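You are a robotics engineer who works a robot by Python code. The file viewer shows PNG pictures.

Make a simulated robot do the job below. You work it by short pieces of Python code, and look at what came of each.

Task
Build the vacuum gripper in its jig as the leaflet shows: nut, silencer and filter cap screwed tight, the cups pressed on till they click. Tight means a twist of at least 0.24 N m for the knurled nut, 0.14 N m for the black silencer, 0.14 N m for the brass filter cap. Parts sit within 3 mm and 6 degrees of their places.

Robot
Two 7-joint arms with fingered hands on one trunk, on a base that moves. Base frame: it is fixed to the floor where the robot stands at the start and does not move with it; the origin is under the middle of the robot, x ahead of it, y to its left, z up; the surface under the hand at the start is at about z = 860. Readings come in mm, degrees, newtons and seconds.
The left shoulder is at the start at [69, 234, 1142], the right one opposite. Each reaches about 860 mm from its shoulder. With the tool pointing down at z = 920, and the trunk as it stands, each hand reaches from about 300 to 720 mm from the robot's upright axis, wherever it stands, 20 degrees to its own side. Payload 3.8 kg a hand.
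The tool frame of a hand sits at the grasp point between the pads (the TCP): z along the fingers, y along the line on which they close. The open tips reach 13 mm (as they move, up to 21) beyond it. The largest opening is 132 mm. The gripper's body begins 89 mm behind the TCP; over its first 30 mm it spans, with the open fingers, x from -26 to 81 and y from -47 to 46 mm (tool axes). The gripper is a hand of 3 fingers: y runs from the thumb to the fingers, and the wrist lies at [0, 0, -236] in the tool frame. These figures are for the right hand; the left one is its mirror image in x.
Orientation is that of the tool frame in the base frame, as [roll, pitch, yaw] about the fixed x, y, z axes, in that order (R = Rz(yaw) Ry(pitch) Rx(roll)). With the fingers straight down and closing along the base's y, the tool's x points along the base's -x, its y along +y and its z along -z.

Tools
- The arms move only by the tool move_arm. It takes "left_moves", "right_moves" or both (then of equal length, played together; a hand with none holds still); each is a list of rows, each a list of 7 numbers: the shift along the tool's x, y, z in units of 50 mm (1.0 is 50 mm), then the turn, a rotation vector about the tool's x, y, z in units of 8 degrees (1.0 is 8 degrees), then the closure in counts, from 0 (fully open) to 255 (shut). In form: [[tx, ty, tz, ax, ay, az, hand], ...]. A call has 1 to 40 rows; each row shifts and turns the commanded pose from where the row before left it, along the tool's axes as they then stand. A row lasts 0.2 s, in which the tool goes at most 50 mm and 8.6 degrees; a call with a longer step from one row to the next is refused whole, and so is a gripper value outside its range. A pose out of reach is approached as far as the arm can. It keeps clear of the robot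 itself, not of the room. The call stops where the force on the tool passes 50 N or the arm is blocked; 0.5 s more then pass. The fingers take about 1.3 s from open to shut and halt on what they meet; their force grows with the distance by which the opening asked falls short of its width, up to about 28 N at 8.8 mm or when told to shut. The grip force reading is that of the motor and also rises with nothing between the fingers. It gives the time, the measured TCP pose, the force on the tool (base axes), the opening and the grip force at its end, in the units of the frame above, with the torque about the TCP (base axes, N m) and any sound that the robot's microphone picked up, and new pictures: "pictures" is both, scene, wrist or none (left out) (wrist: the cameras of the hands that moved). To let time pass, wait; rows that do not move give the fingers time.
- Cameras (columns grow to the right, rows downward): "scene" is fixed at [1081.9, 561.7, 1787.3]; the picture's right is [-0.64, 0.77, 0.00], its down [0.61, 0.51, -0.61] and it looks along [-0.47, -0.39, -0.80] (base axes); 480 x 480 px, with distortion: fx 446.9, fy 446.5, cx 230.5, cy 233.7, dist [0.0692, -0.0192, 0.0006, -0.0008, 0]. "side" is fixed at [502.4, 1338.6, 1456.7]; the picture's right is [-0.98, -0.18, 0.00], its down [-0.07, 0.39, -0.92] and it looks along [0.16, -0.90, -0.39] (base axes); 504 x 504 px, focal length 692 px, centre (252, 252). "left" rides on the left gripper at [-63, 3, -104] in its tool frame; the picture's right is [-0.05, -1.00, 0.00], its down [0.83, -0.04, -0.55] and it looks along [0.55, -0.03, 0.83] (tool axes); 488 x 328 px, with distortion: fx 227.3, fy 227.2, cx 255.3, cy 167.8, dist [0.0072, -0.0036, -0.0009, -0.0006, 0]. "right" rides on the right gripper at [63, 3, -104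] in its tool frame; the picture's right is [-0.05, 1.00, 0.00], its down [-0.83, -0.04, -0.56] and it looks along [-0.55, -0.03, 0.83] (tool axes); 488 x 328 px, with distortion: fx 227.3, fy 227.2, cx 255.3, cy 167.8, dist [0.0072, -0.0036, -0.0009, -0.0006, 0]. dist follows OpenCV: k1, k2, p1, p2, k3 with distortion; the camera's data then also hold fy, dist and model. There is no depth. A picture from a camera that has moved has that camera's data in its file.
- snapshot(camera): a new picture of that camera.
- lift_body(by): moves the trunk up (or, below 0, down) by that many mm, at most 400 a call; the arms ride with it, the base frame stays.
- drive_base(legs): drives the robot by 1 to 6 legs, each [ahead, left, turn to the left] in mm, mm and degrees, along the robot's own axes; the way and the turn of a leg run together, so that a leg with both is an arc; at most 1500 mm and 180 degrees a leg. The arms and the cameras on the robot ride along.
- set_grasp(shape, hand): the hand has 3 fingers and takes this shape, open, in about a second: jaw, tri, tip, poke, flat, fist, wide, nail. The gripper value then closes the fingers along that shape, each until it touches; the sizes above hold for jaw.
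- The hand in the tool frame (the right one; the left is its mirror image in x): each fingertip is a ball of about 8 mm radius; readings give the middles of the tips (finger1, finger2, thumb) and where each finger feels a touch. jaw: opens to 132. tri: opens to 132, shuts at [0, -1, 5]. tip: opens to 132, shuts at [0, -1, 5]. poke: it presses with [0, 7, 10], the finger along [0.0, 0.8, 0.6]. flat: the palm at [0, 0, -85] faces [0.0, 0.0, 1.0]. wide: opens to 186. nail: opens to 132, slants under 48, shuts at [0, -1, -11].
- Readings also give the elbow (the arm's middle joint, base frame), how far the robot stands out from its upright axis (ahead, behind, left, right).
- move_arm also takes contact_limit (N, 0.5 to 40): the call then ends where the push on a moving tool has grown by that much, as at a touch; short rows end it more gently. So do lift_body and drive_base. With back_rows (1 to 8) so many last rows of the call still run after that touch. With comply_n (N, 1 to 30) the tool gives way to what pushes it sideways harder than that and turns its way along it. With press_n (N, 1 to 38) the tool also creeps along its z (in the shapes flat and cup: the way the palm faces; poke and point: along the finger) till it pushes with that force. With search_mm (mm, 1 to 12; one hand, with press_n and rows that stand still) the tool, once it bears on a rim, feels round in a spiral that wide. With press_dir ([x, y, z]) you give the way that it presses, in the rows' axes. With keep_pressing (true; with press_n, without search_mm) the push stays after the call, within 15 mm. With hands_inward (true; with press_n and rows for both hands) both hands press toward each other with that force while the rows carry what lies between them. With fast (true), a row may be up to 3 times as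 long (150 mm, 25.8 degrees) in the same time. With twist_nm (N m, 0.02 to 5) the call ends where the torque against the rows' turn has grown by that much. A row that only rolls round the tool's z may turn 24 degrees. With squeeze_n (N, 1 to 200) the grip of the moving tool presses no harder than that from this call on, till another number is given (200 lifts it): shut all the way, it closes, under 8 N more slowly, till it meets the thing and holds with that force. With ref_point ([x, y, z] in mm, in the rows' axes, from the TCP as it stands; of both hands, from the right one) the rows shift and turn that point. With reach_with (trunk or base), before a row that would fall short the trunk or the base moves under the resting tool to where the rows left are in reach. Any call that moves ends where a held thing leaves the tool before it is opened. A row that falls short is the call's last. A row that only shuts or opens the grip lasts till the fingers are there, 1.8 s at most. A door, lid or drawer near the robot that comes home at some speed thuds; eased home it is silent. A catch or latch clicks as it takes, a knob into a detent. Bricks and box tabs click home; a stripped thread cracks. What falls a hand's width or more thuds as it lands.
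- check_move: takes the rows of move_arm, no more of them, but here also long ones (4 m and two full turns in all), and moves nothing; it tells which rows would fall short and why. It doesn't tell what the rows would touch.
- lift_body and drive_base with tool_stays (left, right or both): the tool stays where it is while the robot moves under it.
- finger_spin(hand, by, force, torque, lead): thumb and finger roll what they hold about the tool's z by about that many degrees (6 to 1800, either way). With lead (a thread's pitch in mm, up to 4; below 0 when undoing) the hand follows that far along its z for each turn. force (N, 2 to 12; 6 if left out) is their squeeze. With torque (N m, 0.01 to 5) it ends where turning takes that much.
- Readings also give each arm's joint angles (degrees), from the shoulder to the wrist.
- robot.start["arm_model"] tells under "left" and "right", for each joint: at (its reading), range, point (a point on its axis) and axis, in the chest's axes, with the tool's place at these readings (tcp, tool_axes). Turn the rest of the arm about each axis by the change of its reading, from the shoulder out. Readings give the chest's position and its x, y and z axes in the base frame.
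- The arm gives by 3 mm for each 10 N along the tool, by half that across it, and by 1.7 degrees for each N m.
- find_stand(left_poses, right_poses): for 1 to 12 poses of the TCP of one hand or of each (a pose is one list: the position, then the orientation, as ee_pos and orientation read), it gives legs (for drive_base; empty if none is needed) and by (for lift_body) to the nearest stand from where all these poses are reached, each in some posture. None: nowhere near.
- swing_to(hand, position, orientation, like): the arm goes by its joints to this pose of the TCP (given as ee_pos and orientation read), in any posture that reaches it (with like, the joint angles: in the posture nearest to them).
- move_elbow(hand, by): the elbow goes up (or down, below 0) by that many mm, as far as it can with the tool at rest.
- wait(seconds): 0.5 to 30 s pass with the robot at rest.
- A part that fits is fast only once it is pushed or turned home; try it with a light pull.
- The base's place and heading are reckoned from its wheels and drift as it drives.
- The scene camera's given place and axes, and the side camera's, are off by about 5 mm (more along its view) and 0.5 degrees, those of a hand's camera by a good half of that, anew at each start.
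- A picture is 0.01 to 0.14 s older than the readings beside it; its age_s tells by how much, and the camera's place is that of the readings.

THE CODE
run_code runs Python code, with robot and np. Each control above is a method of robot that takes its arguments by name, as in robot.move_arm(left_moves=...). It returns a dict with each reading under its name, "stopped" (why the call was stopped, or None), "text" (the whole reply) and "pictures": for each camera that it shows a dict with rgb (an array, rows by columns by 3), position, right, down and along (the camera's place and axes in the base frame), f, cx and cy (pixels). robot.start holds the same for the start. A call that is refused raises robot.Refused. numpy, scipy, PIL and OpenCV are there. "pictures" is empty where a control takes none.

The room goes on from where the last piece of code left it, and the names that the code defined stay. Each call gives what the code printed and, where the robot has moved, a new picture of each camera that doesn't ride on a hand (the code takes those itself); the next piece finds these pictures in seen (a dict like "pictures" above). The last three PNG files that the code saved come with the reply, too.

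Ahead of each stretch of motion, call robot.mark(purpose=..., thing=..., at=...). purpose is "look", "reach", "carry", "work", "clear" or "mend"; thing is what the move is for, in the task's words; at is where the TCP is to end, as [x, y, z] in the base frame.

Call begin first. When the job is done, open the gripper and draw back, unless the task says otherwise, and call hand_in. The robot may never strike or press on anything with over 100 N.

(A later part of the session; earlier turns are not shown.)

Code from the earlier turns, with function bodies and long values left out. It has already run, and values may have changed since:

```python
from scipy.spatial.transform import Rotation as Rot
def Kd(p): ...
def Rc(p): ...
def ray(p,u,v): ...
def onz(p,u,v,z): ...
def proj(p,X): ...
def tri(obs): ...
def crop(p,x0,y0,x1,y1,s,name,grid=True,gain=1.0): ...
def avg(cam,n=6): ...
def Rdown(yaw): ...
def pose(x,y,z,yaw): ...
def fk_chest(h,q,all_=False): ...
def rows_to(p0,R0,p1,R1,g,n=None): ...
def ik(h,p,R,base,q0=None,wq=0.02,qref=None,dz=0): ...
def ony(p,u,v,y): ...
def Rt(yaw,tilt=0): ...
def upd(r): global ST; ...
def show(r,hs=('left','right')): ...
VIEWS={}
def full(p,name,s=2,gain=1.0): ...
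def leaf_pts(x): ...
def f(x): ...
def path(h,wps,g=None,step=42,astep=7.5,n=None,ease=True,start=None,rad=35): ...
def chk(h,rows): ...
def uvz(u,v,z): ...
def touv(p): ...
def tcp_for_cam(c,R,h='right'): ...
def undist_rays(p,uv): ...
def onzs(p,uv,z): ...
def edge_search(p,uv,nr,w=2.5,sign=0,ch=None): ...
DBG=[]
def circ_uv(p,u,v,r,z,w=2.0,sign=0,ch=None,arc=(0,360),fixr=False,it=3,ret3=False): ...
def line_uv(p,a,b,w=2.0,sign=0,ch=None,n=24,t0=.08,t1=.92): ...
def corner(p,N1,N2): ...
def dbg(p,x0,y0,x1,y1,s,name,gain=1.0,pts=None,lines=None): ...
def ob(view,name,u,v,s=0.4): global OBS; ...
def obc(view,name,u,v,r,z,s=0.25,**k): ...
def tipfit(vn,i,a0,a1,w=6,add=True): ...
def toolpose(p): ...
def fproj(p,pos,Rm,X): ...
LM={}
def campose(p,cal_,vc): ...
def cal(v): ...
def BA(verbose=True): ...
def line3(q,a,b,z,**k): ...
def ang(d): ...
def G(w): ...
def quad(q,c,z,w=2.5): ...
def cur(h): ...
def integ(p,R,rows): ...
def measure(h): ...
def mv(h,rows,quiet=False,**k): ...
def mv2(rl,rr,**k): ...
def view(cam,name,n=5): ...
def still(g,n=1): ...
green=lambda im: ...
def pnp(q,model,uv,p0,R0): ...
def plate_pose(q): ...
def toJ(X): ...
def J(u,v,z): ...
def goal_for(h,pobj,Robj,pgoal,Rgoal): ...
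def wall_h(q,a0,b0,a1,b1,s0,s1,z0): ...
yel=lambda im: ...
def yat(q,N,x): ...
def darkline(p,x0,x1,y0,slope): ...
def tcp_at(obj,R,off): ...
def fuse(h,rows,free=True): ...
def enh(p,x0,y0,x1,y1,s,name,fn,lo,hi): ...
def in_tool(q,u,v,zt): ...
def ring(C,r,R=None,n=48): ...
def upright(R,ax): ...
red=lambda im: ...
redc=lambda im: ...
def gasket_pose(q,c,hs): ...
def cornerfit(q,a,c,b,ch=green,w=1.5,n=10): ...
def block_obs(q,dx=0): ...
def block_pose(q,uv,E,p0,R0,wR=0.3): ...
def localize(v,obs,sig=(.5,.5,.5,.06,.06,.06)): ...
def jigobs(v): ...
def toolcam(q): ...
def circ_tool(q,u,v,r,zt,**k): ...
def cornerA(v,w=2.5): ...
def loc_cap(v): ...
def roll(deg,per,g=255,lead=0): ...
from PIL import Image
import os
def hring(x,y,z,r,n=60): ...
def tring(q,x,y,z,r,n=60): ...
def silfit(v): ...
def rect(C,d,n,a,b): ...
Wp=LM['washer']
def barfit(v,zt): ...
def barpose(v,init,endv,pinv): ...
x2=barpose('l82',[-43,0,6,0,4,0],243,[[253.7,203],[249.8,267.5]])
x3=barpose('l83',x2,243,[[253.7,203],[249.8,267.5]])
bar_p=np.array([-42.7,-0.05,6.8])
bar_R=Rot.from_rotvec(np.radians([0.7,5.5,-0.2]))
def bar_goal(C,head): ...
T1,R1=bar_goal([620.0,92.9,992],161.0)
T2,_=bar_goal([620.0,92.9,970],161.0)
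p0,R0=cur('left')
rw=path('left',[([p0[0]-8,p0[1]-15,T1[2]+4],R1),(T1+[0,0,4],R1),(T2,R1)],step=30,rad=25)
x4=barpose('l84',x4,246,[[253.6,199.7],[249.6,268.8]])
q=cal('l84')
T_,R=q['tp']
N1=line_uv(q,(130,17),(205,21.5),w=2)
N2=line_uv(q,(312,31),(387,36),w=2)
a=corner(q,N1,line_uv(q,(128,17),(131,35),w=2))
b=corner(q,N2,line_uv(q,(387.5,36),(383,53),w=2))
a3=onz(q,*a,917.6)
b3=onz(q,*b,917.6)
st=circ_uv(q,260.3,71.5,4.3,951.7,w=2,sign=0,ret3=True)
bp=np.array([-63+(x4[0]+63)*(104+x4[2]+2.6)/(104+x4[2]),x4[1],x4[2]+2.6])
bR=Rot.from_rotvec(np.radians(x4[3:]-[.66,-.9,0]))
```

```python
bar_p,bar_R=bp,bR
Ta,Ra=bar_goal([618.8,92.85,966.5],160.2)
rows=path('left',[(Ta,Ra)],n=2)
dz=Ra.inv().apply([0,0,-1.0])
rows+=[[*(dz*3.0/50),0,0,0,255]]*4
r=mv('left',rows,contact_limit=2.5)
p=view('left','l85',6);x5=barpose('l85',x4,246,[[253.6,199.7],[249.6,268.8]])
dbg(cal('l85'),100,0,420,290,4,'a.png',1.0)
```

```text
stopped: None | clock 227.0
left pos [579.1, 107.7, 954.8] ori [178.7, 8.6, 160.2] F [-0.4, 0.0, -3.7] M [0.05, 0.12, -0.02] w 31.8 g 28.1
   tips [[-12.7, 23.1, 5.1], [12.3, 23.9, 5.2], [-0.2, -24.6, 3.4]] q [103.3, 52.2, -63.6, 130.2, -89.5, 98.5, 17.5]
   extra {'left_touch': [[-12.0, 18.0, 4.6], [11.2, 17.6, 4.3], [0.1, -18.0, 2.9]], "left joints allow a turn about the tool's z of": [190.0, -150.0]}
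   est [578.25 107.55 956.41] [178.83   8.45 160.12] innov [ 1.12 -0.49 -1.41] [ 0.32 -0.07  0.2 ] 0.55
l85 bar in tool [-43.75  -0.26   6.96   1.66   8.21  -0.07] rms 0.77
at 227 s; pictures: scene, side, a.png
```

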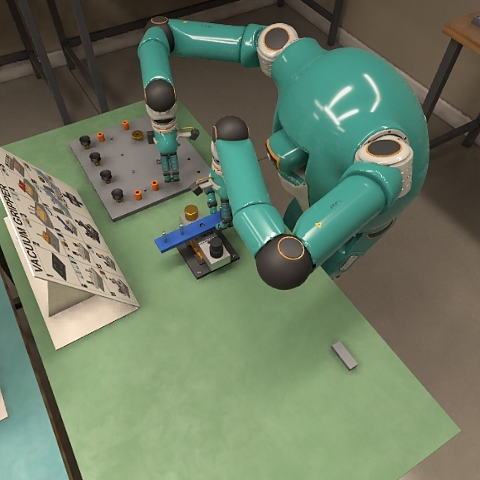

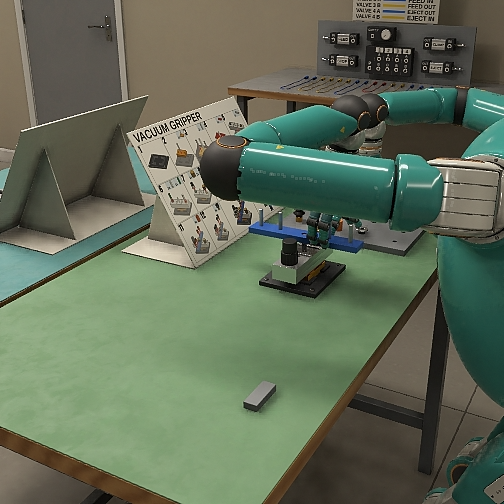

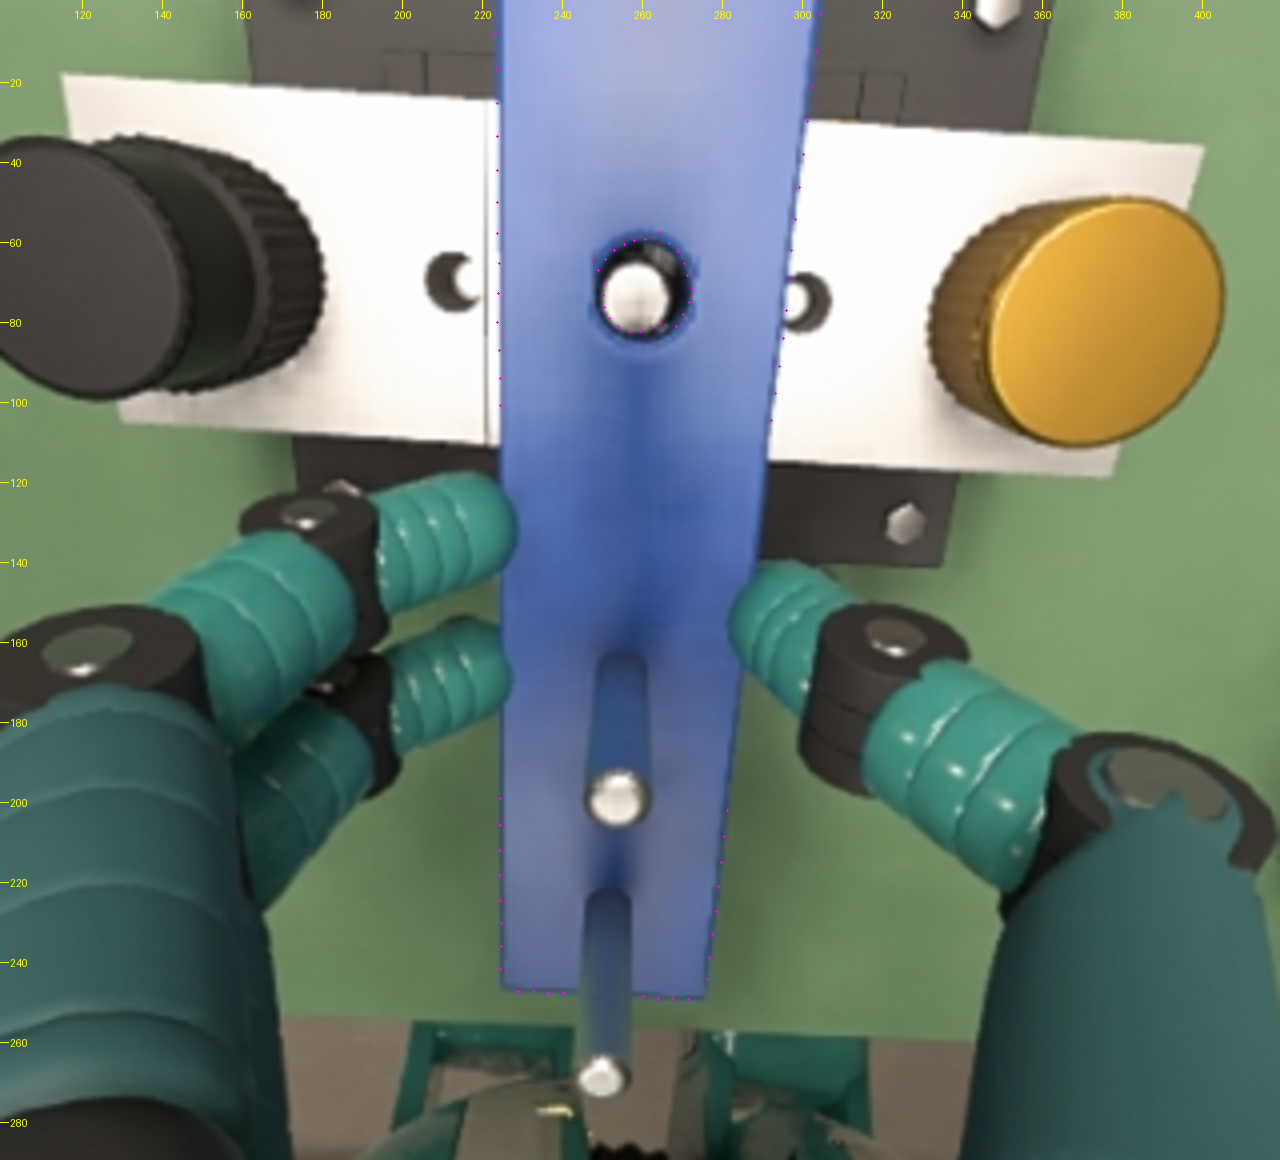

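```python
rows=[[*(dz*3.0/50+np.array([0.5,0.6,0])/50),0,0,0,255]]+[[*(dz*4.0/50),0,0,0,255]]*4+[[*(dz*2.0/50),0,0,0,255]]*6
r=mv('left',rows,contact_limit=4)
p=view('left','l86',6);x6=barpose('l86',x5,246,[[253.6,199.7],[249.6,268.8]])
dbg(cal('l86'),100,0,420,290,4,'a.png',1.0)
p=view('side','s86',8); crop(p,235,200,375,305,8,'b.png')
```

```text
stopped: stopped in row 8 (left hand): the force on the tool changed by as much as was asked; the commanded pose now lies on the row's line, as far along as the tool got | clock 229.1
left pos [577.6, 106.5, 934.6] ori [178.8, 8.5, 160.3] F [0.3, 0.2, -0.2] M [-0.02, 0.08, 0.0] w 31.3 g 27.7
   tips [[-12.7, 23.1, 5.1], [12.0, 22.7, 5.8], [-0.2, -24.6, 3.4]] q [101.1, 51.7, -65.3, 130.8, -92.8, 97.4, 17.8]
   extra {'left_touch': [[-12.6, 17.2, 5.4], [10.7, 17.3, 5.4], [0.5, -18.9, 3.4]], "left joints allow a turn about the tool's z of": [190.0, -150.0], 'stopped in row 8 (left hand)': "the force on the tool changed by as much as was asked; the commanded pose now lies on the row's line, as far along as the tool got"}
   est [578.21 106.58 935.3 ] [178.8    8.49 160.27] innov [ 0.21 -1.8   9.95] [ 0.01 -0.05  0.16] 1.0
l86 bar in tool [-42.91  -0.43   6.66   2.06   7.32  -0.21] rms 0.88
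at 229 s; pictures: scene, side, a.png, b.png
```

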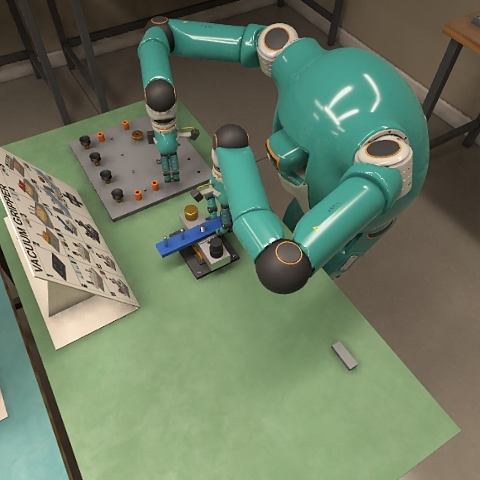

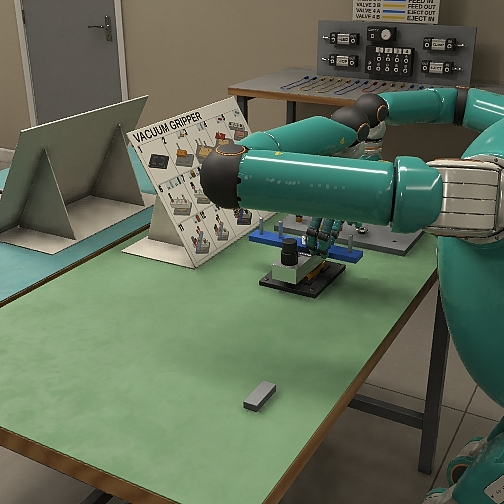

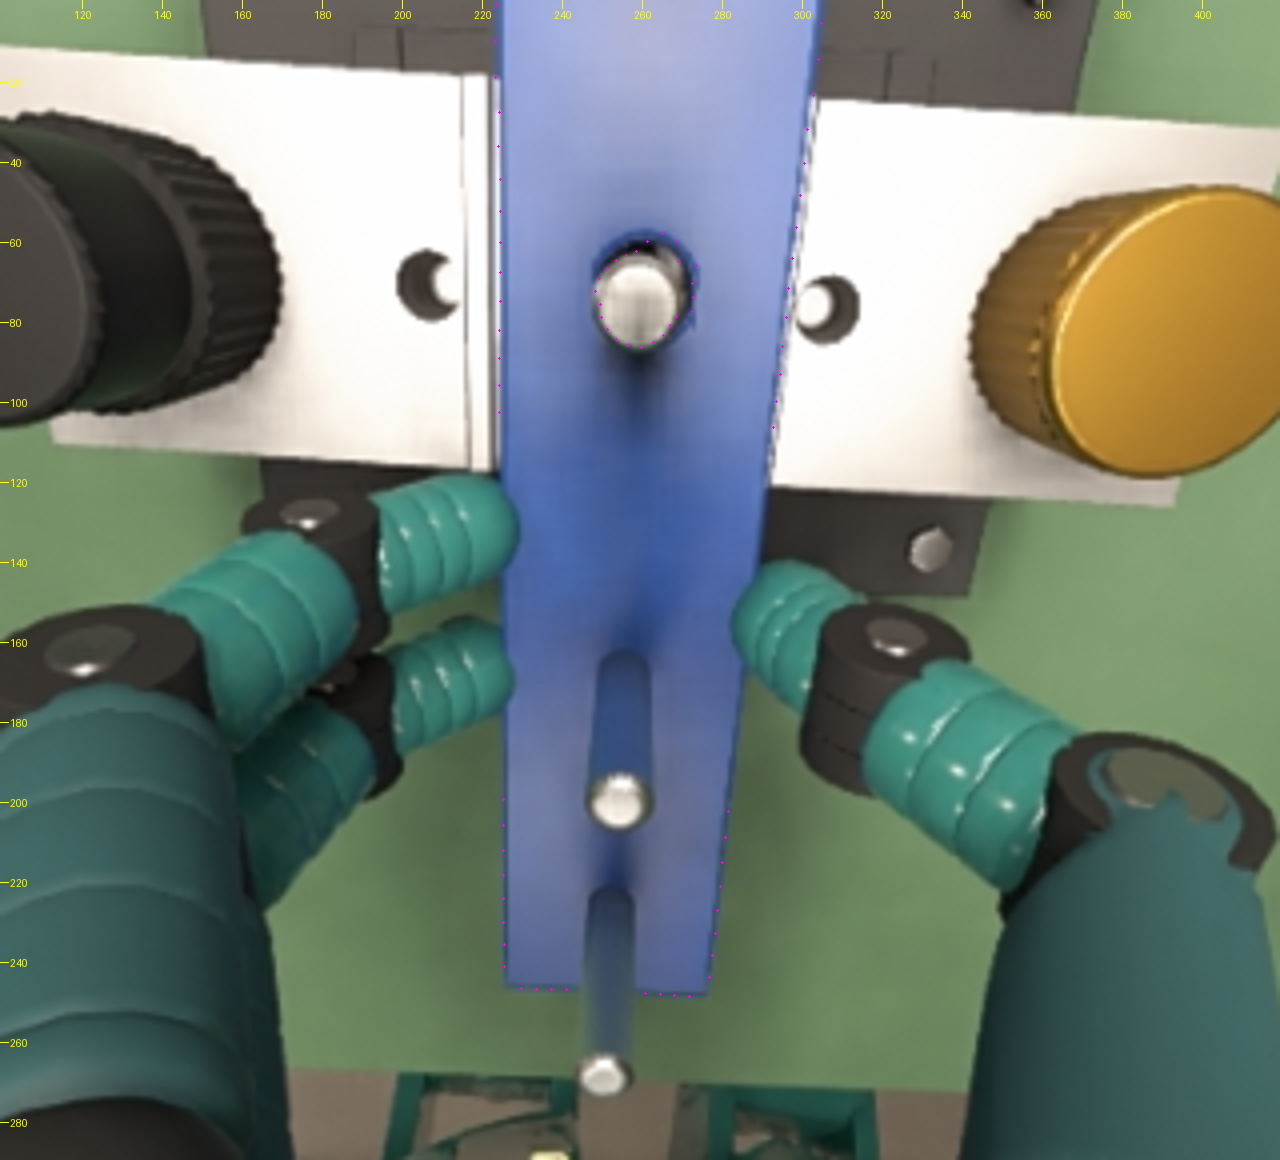

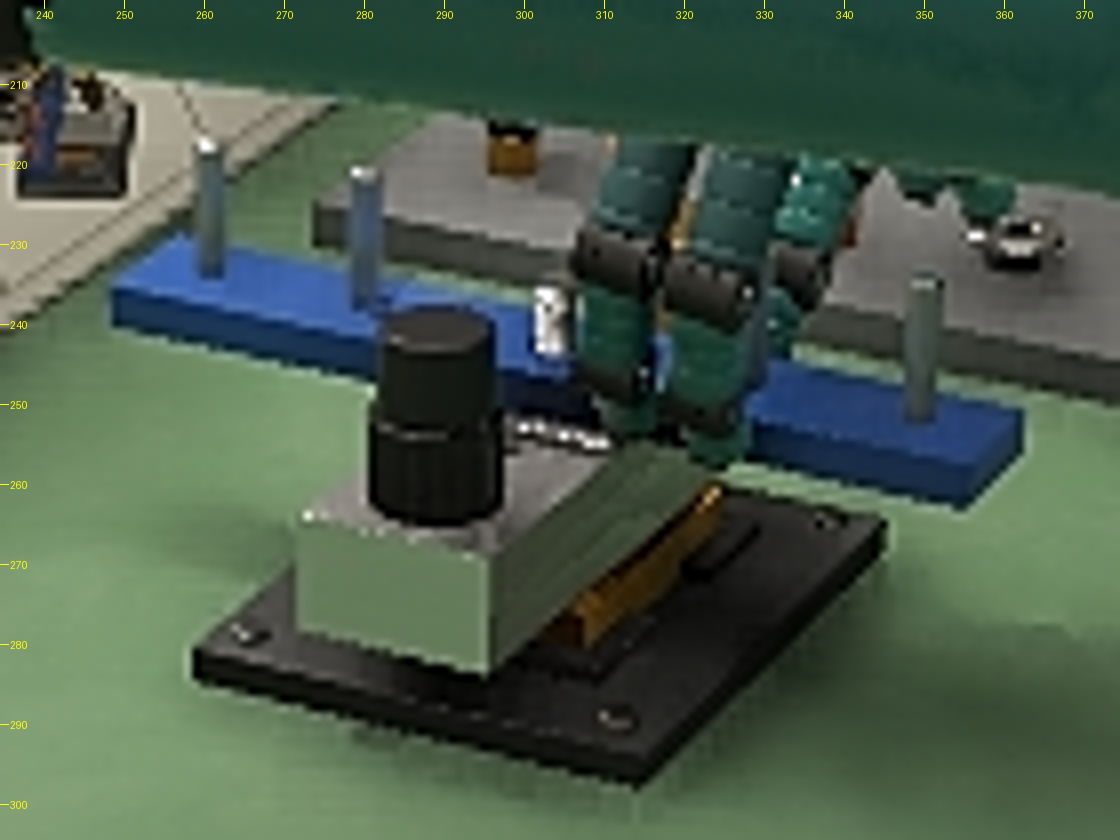

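```python
q=cal('l86');DBG.clear()
Dd=np.array([np.cos(np.radians(-19.8)),np.sin(np.radians(-19.8)),0]);Nn=np.array([-Dd[1],Dd[0],0]);S0=np.array([618.8,92.85,0])
def uvb(u,v,z): X=onz(q,u,v,z)-S0;return np.array([X@Dd,X@Nn]).round(2)
for nm,pts,z in (('L ridge outer',[(215,20),(216.7,115)],920.6),('L ridge inner',[(221.5,20),(222.2,115)],920.6),('R ridge outer',[(304.3,26),(293.3,119)],920.6),('bar L',[(224,20),(224.6,115)],932.4),('bar R',[(303.6,20),(291.2,119)],932.4),('dowel holes',[(207,70.7),(306.3,76.6)],917.6),('stud',[(258.8,75)],951.7),('hole',[(260.3,71.3)],932.4)):
    print(nm,[uvb(*p_,z) for p_ in pts])
ims=[]
for x0 in (205,280):
    crop(q,x0,10,x0+35,125,9,'t.png',gain=1.0);ims.append(Image.open('t.png').copy())
W=Image.new('RGB',(sum(i.width for i in ims),ims[0].height));x=0
for i in ims: W.paste(i,(x,0));x+=i.width
W.save('a.png');os.remove('t.png')
```

```text
L ridge outer [array([23.17, 23.04]), array([-24.19,  23.06])]
L ridge inner [array([23.35, 19.79]), array([-24.01,  19.82])]
R ridge outer [array([ 23.06, -21.95]), array([-23.99, -22.32])]
bar L [array([21.84, 17.  ]), array([-21.35,  16.87])]
bar R [array([ 23.82, -19.28]), array([-21.47, -19.15])]
dowel holes [array([-0.57, 28.5 ]), array([ -0.52, -27.12])]
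stud [array([ 0.48, -0.09])]
hole [array([ 1.29, -0.93])]
at 229 s; pictures: a.png
```

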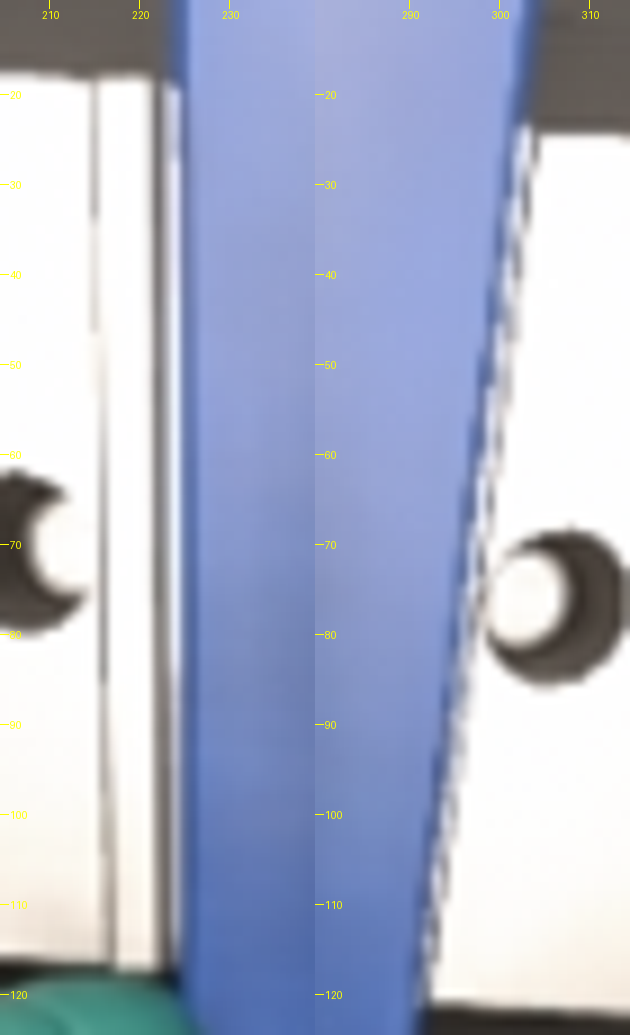

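```python
p0,R0=cur('left');sh=R0.inv().apply(Nn*1.6-Dd*0.9)
r=mv('left',[[*(sh/50),0,0,0,255]])
r=mv('left',[[*(dz*1.3/50),0,0,0,255]]*5,contact_limit=5)
p=view('left','l87',6);x7=barpose('l87',x6,246,[[254.3,199.7],[250.2,268.3]])
dbg(cal('l87'),100,0,420,290,4,'a.png',1.0)
p=view('side','s87',8); crop(p,235,200,375,305,8,'b.png')
```

```text
stopped: None | clock 229.6
left pos [578.9, 108.3, 936.1] ori [178.8, 8.5, 160.2] F [0.4, -0.7, -2.4] M [0.0, 0.07, -0.05] w 31.3 g 27.5
   tips [[-12.4, 21.4, 5.0], [12.0, 22.7, 5.8], [-0.2, -24.6, 3.4]] q [101.1, 52.0, -65.2, 131.0, -92.7, 97.5, 17.8]
   extra {'left_touch': [[-11.4, 16.9, 4.9], [12.3, 17.1, 5.5], [0.1, -18.8, 4.5]], "left joints allow a turn about the tool's z of": [190.0, -150.0]}
   est [578.23 108.49 935.47] [178.79   8.5  160.24] innov [0.93 0.29 0.5 ] [ 0.03 -0.02 -0.06] 0.35
stopped: stopped in row 5 (left hand): the force on the tool changed by as much as was asked; the commanded pose now lies on the row's line, as far along as the tool got | clock 231.4
left pos [578.3, 110.3, 931.7] ori [178.7, 8.6, 160.2] F [0.2, 0.6, -0.3] M [0.02, 0.07, -0.02] w 31.3 g 28.3
   tips [[-12.4, 21.4, 5.0], [12.0, 22.7, 5.8], [-0.2, -24.6, 3.4]] q [100.6, 51.9, -65.5, 131.3, -93.4, 97.3, 18.0]
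   extra {'left_touch': [[-12.1, 16.8, 4.7], [11.0, 17.5, 4.8], [-0.3, -19.5, 4.7]], "left joints allow a turn about the tool's z of": [190.0, -150.0], 'stopped in row 5 (left hand)': "the force on the tool changed by as much as was asked; the commanded pose now lies on the row's line, as far along as the tool got"}
   est [578.83 109.69 931.71] [178.72   8.59 160.22] innov [0.59 1.18 2.74] [ 0.04 -0.11 -0.02] 1.0
l87 bar in tool [-43.14  -0.6    6.37   1.68   7.2   -0.08] rms 0.72
at 231 s; pictures: scene, side, a.png, b.png
```

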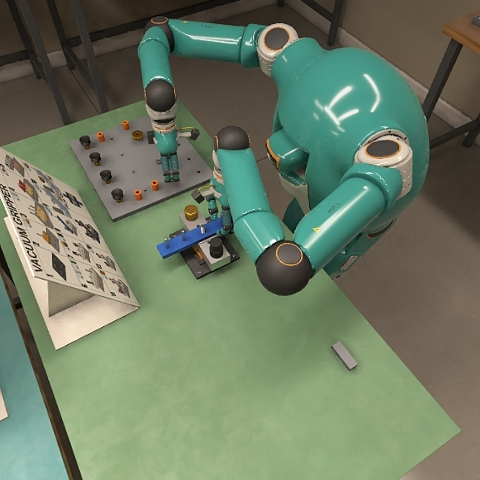

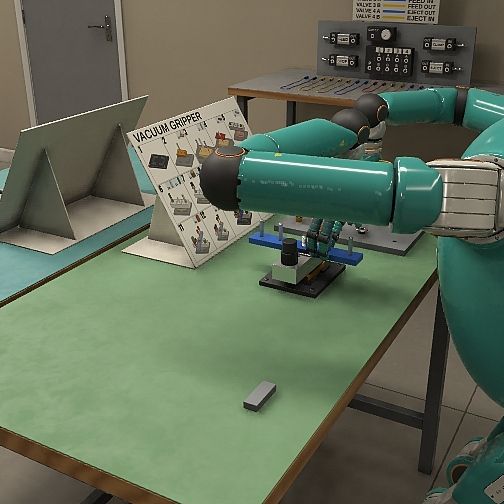

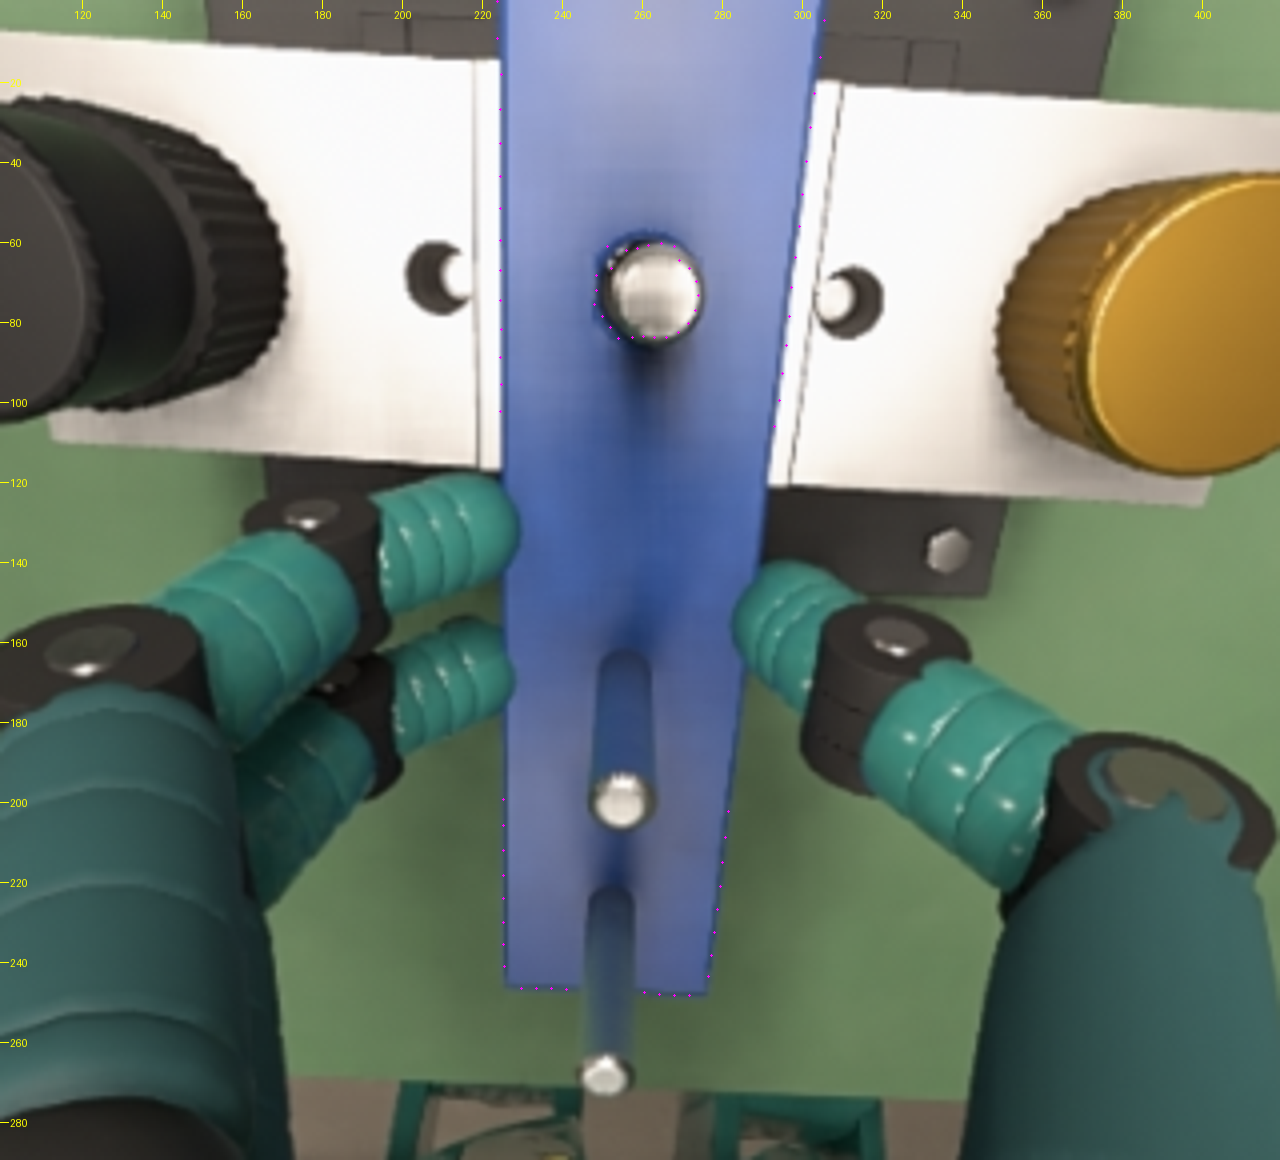

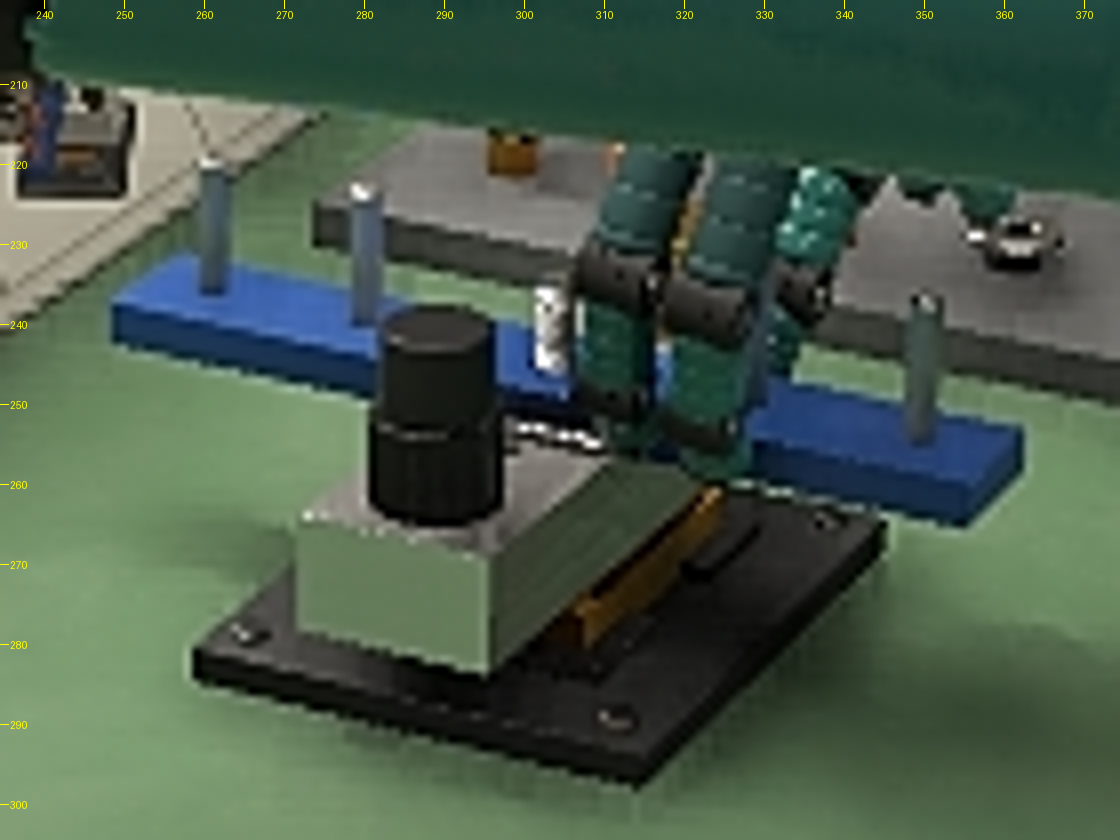

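```python
p0,R0=cur('left')
robot.mark(purpose='clear',thing='blue bar',at=[700,320,1000])
r=mv('left',[[0,0,0,0,0,0,G(43)]],quiet=True)
r=mv('left',path('left',[(p0+[0,0,25],R0)],n=2),quiet=True)
p=view('left','l88',6);q=cal('l88');DBG.clear()
dbg(q,0,0,488,328,3,'a.png',1.0)
p0,R0=cur('left')
rw=path('left',[(p0+[0,0,45],Rdown(160.2)),([600,170,1010],Rdown(160.2)),([700,320,1000],Rdown(160.2))],rad=25)
if chk('left',rw): r=mv('left',rw)
p=view('side','s88',8); crop(p,235,200,375,305,8,'b.png')
```

```text
8 rows: every row is in reach
left fingertips at the last pose, as now bent (base frame): [[722.0, 343.0, 992.0], [699.0, 352.0, 993.0], [690.0, 289.0, 994.0]]
stopped: None | clock 235.3
left pos [700.7, 320.2, 997.1] ori [-179.6, -0.3, 160.3] F [-1.0, -0.4, 0.4] M [-0.01, 0.02, 0.01] w 43.3 g 0.0
   tips [[-12.3, 29.1, 5.3], [11.6, 29.9, 5.0], [-0.4, -32.3, 5.5]] q [82.3, 98.9, -47.2, 124.3, -72.6, 93.3, -33.3]
   extra {"left joints allow a turn about the tool's z of": [140.0, -200.0]}
   est [700.36 320.69 997.42] [-179.66   -0.19  160.35] innov [ 0.36  0.69 -2.58] [-0.26  0.29  0.15] 1.0
at 235 s; pictures: scene, side, a.png, b.png
```

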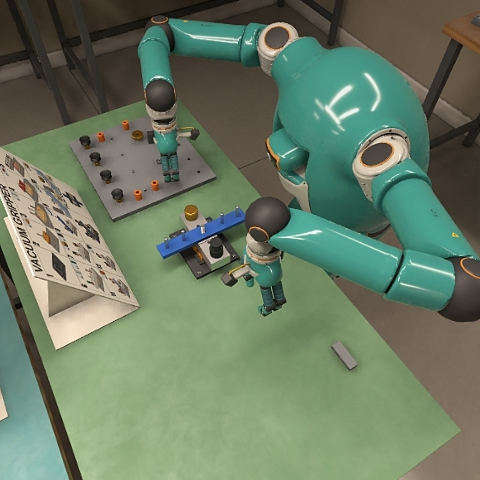

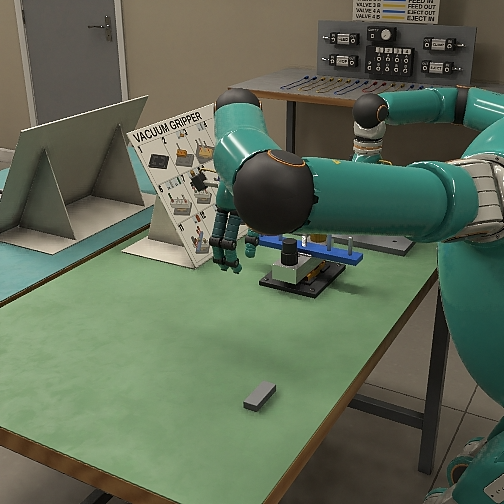

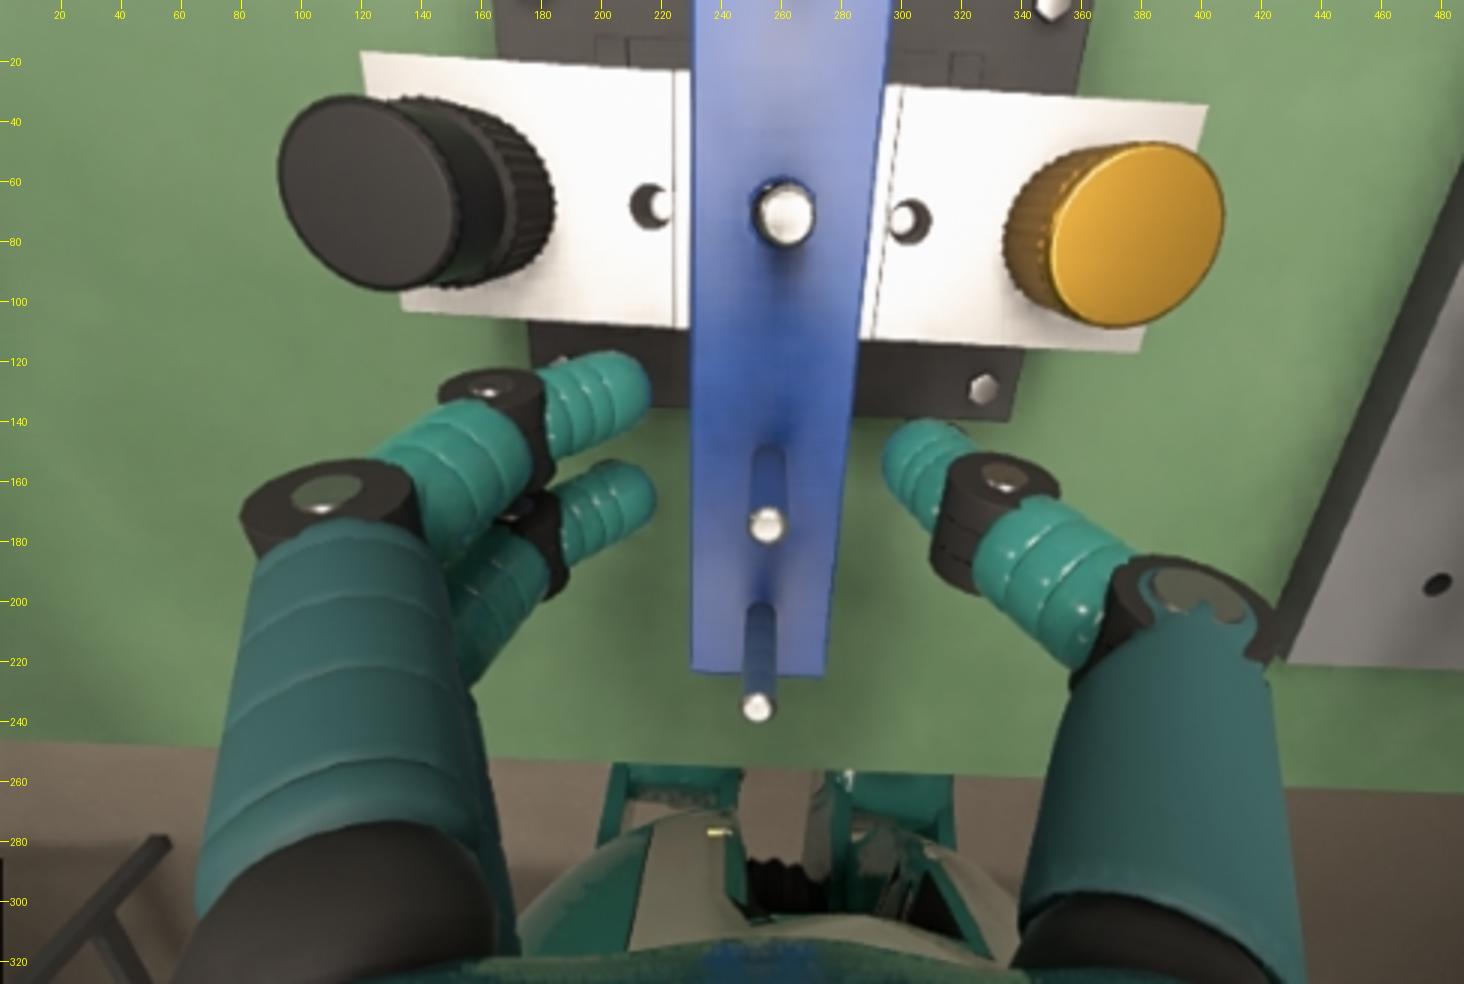

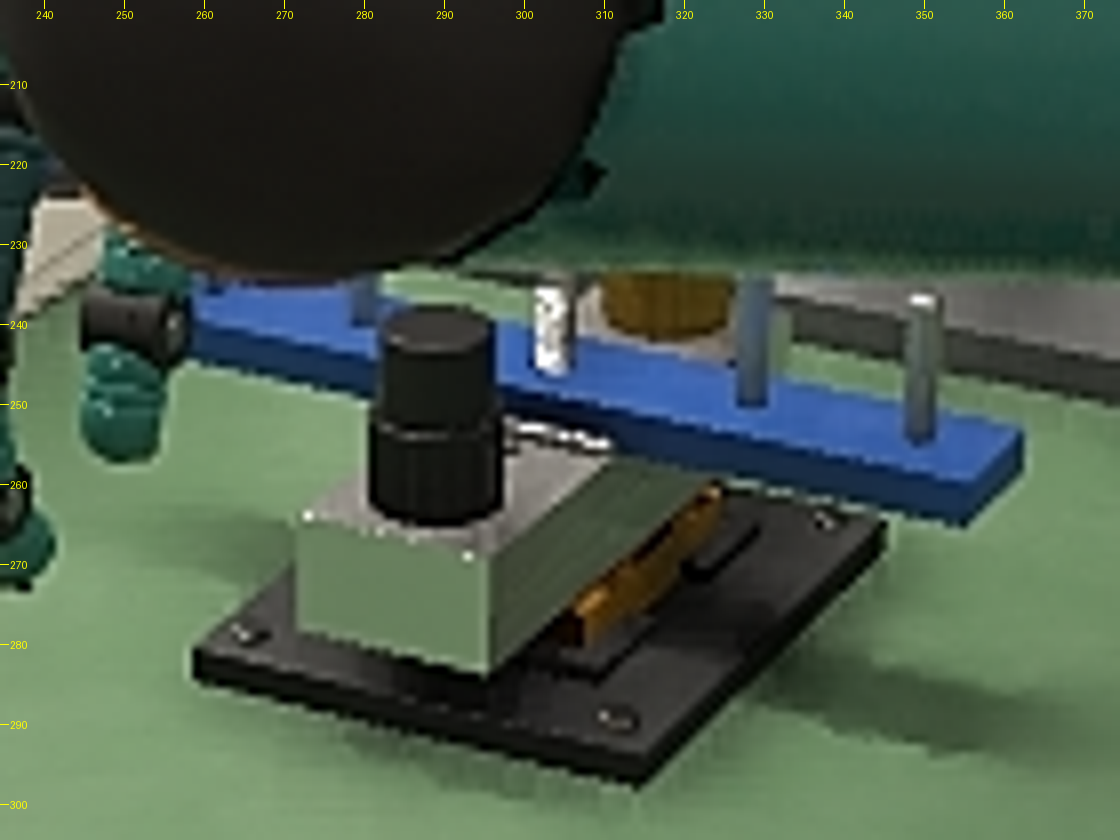

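```python
p=view('right','r89',6);q=cal('r89');DBG.clear()
u=proj(q,Wp)[0];c=circ_uv(q,u[0],u[1],13.3,885.6,w=4,ret3=True);print(c,cur('right')[0])
Wc=c[0];Rw=Rdown(140);T=Wc-Rw.apply([0,0.8,0])
robot.mark(purpose='reach',thing='washer',at=[T[0],T[1],890.5])
r=mv('right',path('right',[([T[0],T[1],895],Rw)],g=G(36),n=3))
r=mv('right',[[0,0,1.6/50,0,0,0,G(36)]]*5,contact_limit=3)
p=view('right','r90',6);q=cal('r90');DBG.clear()
u=proj(q,Wc)[0];c=circ_tool(q,u[0],u[1],13.3,q['tp'][0][2]-885.6,w=4);print(c)
dbg(q,170,90,340,210,7,'a.png',1.0)
```

```text
(array([ 512.48, -124.16,  885.6 ]), np.float64(13.517806871103428), np.float64(0.09434968326500542)) [ 511.33 -123.86  911.03]
stopped: None | clock 236.3
right pos [511.5, -125.2, 895.1] ori [179.9, -0.1, 139.8] F [-0.3, -0.6, 0.3] M [-0.01, -0.02, -0.01] w 37.5 g 0.0
   tips [[12.0, 25.9, 5.4], [-12.0, 26.8, 6.4], [-0.3, -26.7, 4.1]] q [87.3, 62.8, -60.5, 121.2, 87.8, -93.4, 0.5]
   extra {"right joints allow a turn about the tool's z of": [170.0, -170.0]}
   est [ 511.76 -124.92  894.92] [179.95  -0.1  139.92] innov [-0.38 -0.28 -0.15] [ 0.18  0.08 -0.14] 0.55
stopped: None | clock 237.5
right pos [511.8, -125.1, 888.9] ori [179.9, -0.1, 139.8] F [0.5, 1.1, 2.0] M [0.02, 0.02, 0.05] w 37.5 g 0.0
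   tips [[12.0, 25.9, 5.4], [-12.0, 26.8, 6.4], [-0.3, -26.7, 4.1]] q [86.7, 62.5, -60.9, 121.2, 87.0, -92.9, 0.5]
   extra {'right_touch': [None, [-12.9, 26.2, 15.0], None], "right joints allow a turn about the tool's z of": [170.0, -170.0]}
   est [ 511.78 -125.01  888.  ] [179.9   -0.11 139.89] innov [ 0.05 -0.18  1.96] [ 0.09 -0.05 -0.07] 0.55
(array([0.66, 0.55, 2.4 ]), np.float64(13.45429994196106), np.float64(0.10136431930594925))
at 238 s; pictures: scene, side, a.png
```

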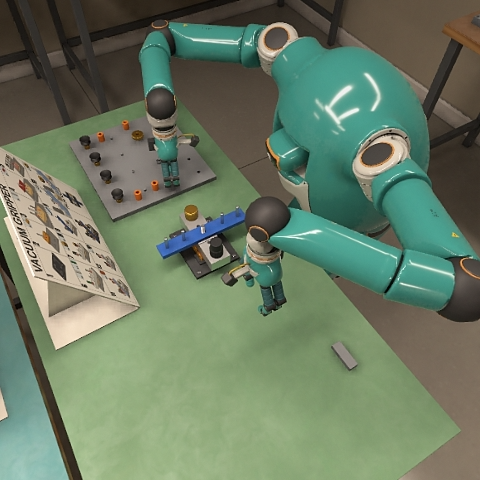

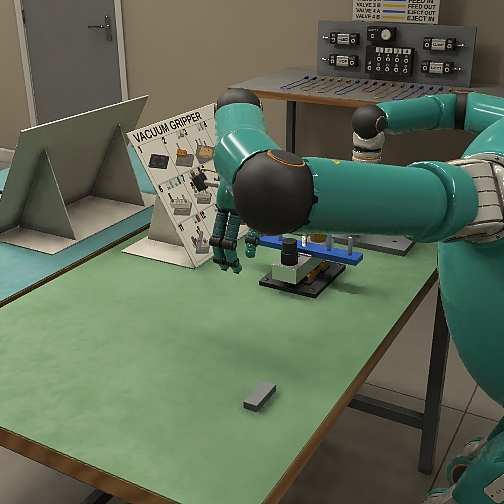

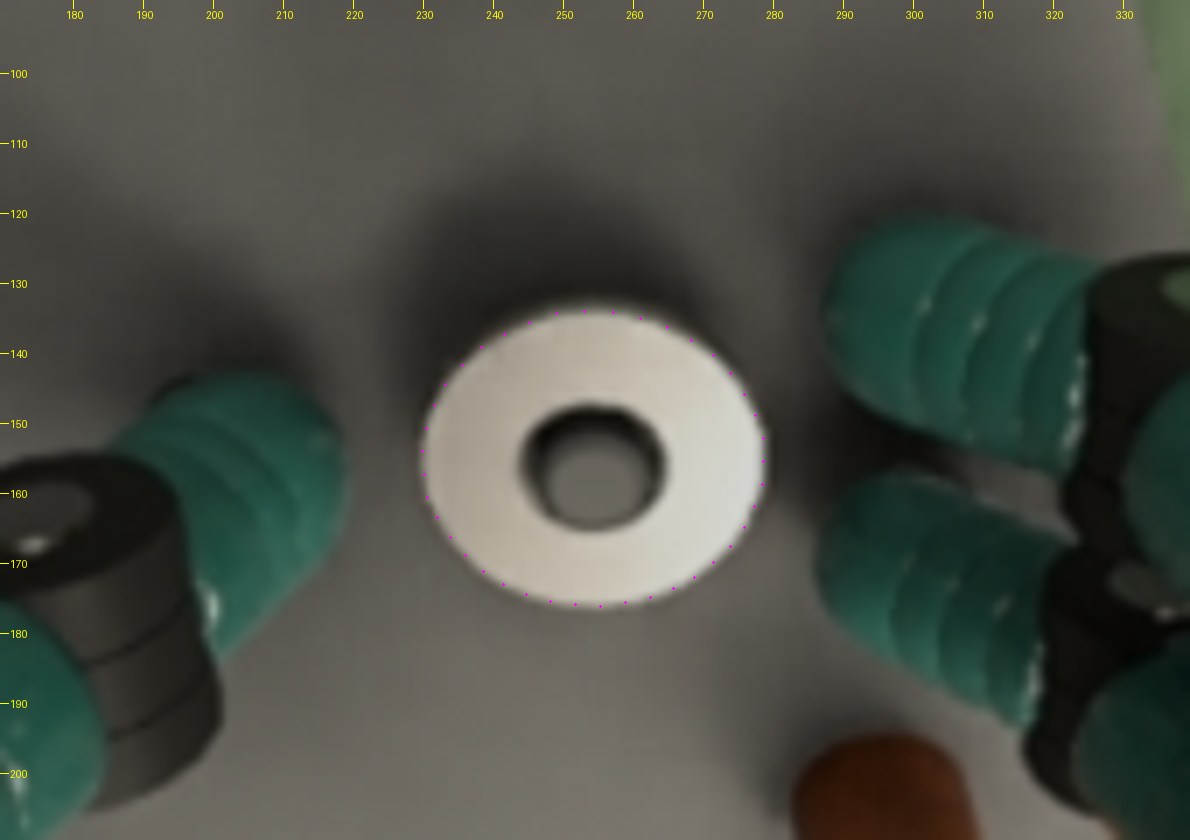

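```python
r=mv('right',[[0,0,-2.0/50,0,0,0,G(36)]]+still(255,3),squeeze_n=8)
p=view('right','r91',6);q=cal('r91');DBG.clear()
c=circ_tool(q,254,155,13.4,4.5,w=4);print(c)
dbg(q,170,90,340,210,7,'a.png',1.0)
```

```text
stopped: None | clock 239.4
right pos [511.4, -124.9, 888.7] ori [179.9, -0.1, 139.8] F [0.1, 0.7, -0.1] M [0.01, 0.02, -0.01] w 20.4 g 7.1
   tips [[11.9, 17.4, 5.6], [-12.2, 17.6, 5.4], [0.0, -19.0, 4.4]] q [86.8, 62.6, -60.8, 121.2, 87.2, -93.0, 0.5]
   extra {'left_mean force': [0.15, -0.17, 0.14], 'right_mean force': [0.09, -0.07, 0.23], 'right_touch': [[8.2, 11.6, 4.8], [-10.0, 12.2, 5.3], [-0.5, -13.3, 4.9]], "right joints allow a turn about the tool's z of": [170.0, -170.0]}
   est [ 511.87 -124.9   889.75] [179.89  -0.1  139.89] innov [ 0.25  0.34 -0.69] [-0.01 -0.04 -0.  ] 0.35
(array([-0.26,  0.78,  4.5 ]), np.float64(13.5846563160662), np.float64(0.08646761886907074))
at 239 s; pictures: scene, side, a.png
```

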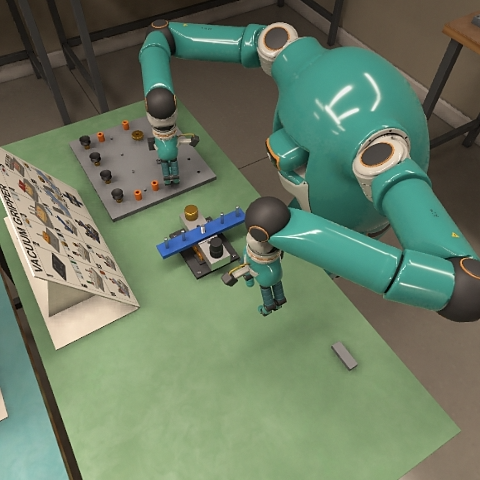

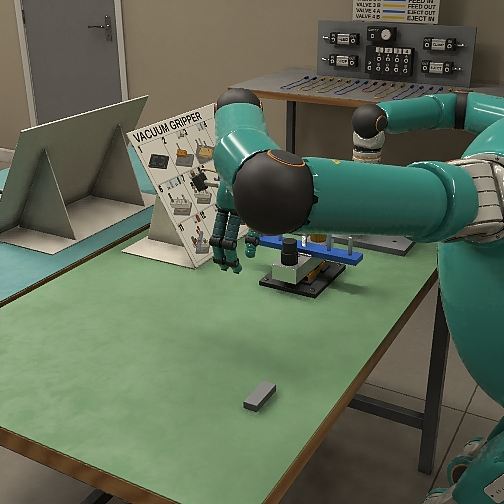

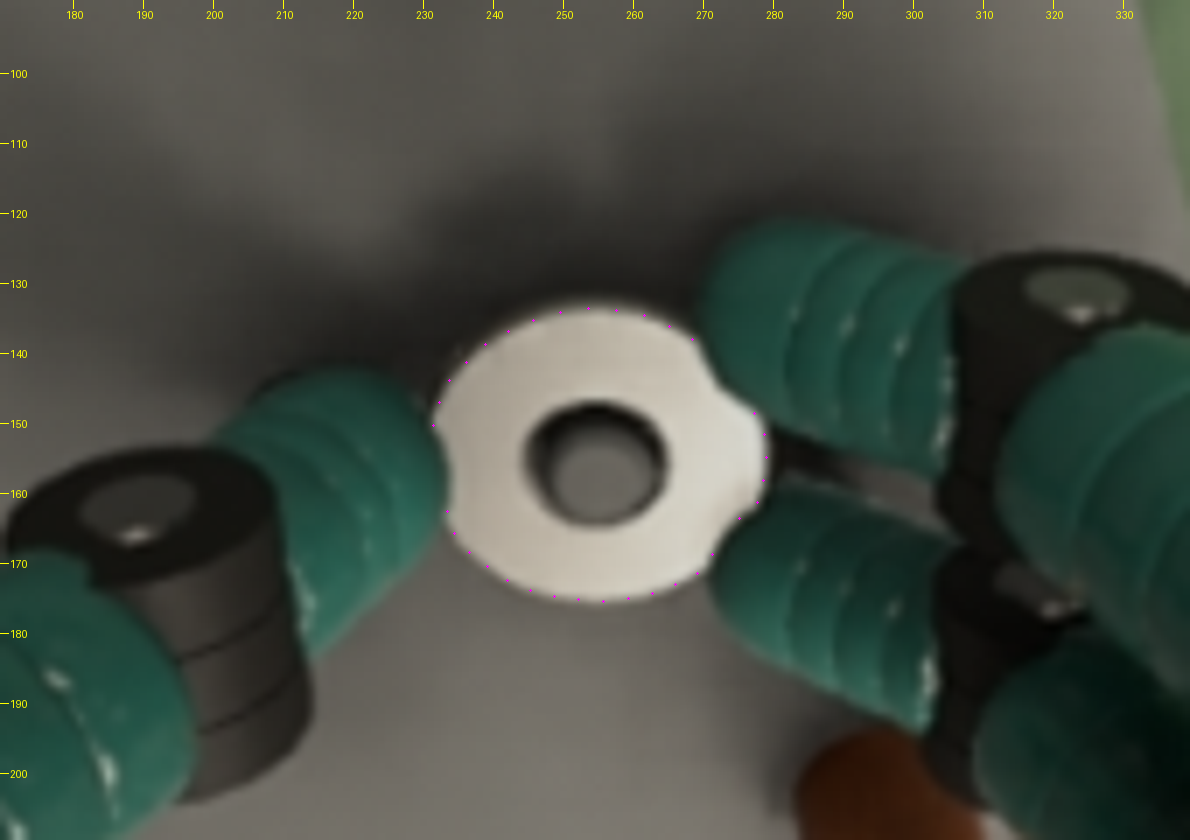

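```python
p0,R0=cur('right');Rg=Rdown(114);offw=np.array([-0.1,0.8,0])
T=np.array([619.6,93.0,0])-Rg.apply(offw);T[2]=963
robot.mark(purpose='carry',thing='washer',at=[T[0],T[1],944])
r=mv('right',[[0,0,-5/50,0,0,0,255]],quiet=True)
rw=path('right',[(p0+[0,0,40],R0),([p0[0]+25,p0[1]+50,997],Rdown(132)),([T[0],T[1],997],Rg),(T,Rg)],rad=25,step=36)
if chk('right',rw):
    r=mv('right',rw)
    p=view('right','r92',6);q=cal('r92');DBG.clear()
    c=circ_tool(q,254,155,13.4,4.5,w=4);print(c)
    dbg(q,0,0,488,328,3,'a.png',1.0,pts=[proj(q,LM[k])[0] for k in ('jA','jB','jC','jD','Pst')])
    dbg(q,215,115,295,195,12,'b.png',1.0,lines=[proj(q,hring(619.6,93,951.7,4.5)),proj(q,hring(619.6,93,929.5,5.9))])
```

```text
11 rows: every row is in reach
right fingertips at the last pose, as now bent (base frame): [[627.0, 109.0, 958.0], [637.0, 88.0, 957.0], [607.0, 87.0, 960.0]]
stopped: stopped in row 2 (right hand): the held thing left the tool; the commanded pose is now the measured one | clock 240.9
right pos [509.9, -125.5, 903.0] ori [179.8, -0.1, 139.8] F [-1.2, 0.2, 0.4] M [0.01, -0.03, 0.03] w 9.7 g 7.6
   tips [[12.0, 7.0, 2.3], [-12.0, 8.2, 3.2], [0.0, -7.5, 0.7]] q [87.7, 63.1, -59.4, 121.6, 88.8, -94.3, 0.7]
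   extra {"right joints allow a turn about the tool's z of": [170.0, -170.0], 'stopped in row 2 (right hand)': 'the held thing left the tool; the commanded pose is now the measured one'}
   est [ 509.73 -125.49  902.61] [179.81  -0.06 139.87] innov [-109.1  -218.26  -60.39] [ 0.16 -0.11 25.87] 1.0
(array([0.81, 1.28, 4.5 ]), np.float64(13.596802193378968), np.float64(0.4549124731505787))
at 241 s; pictures: scene, side, a.png, b.png
```

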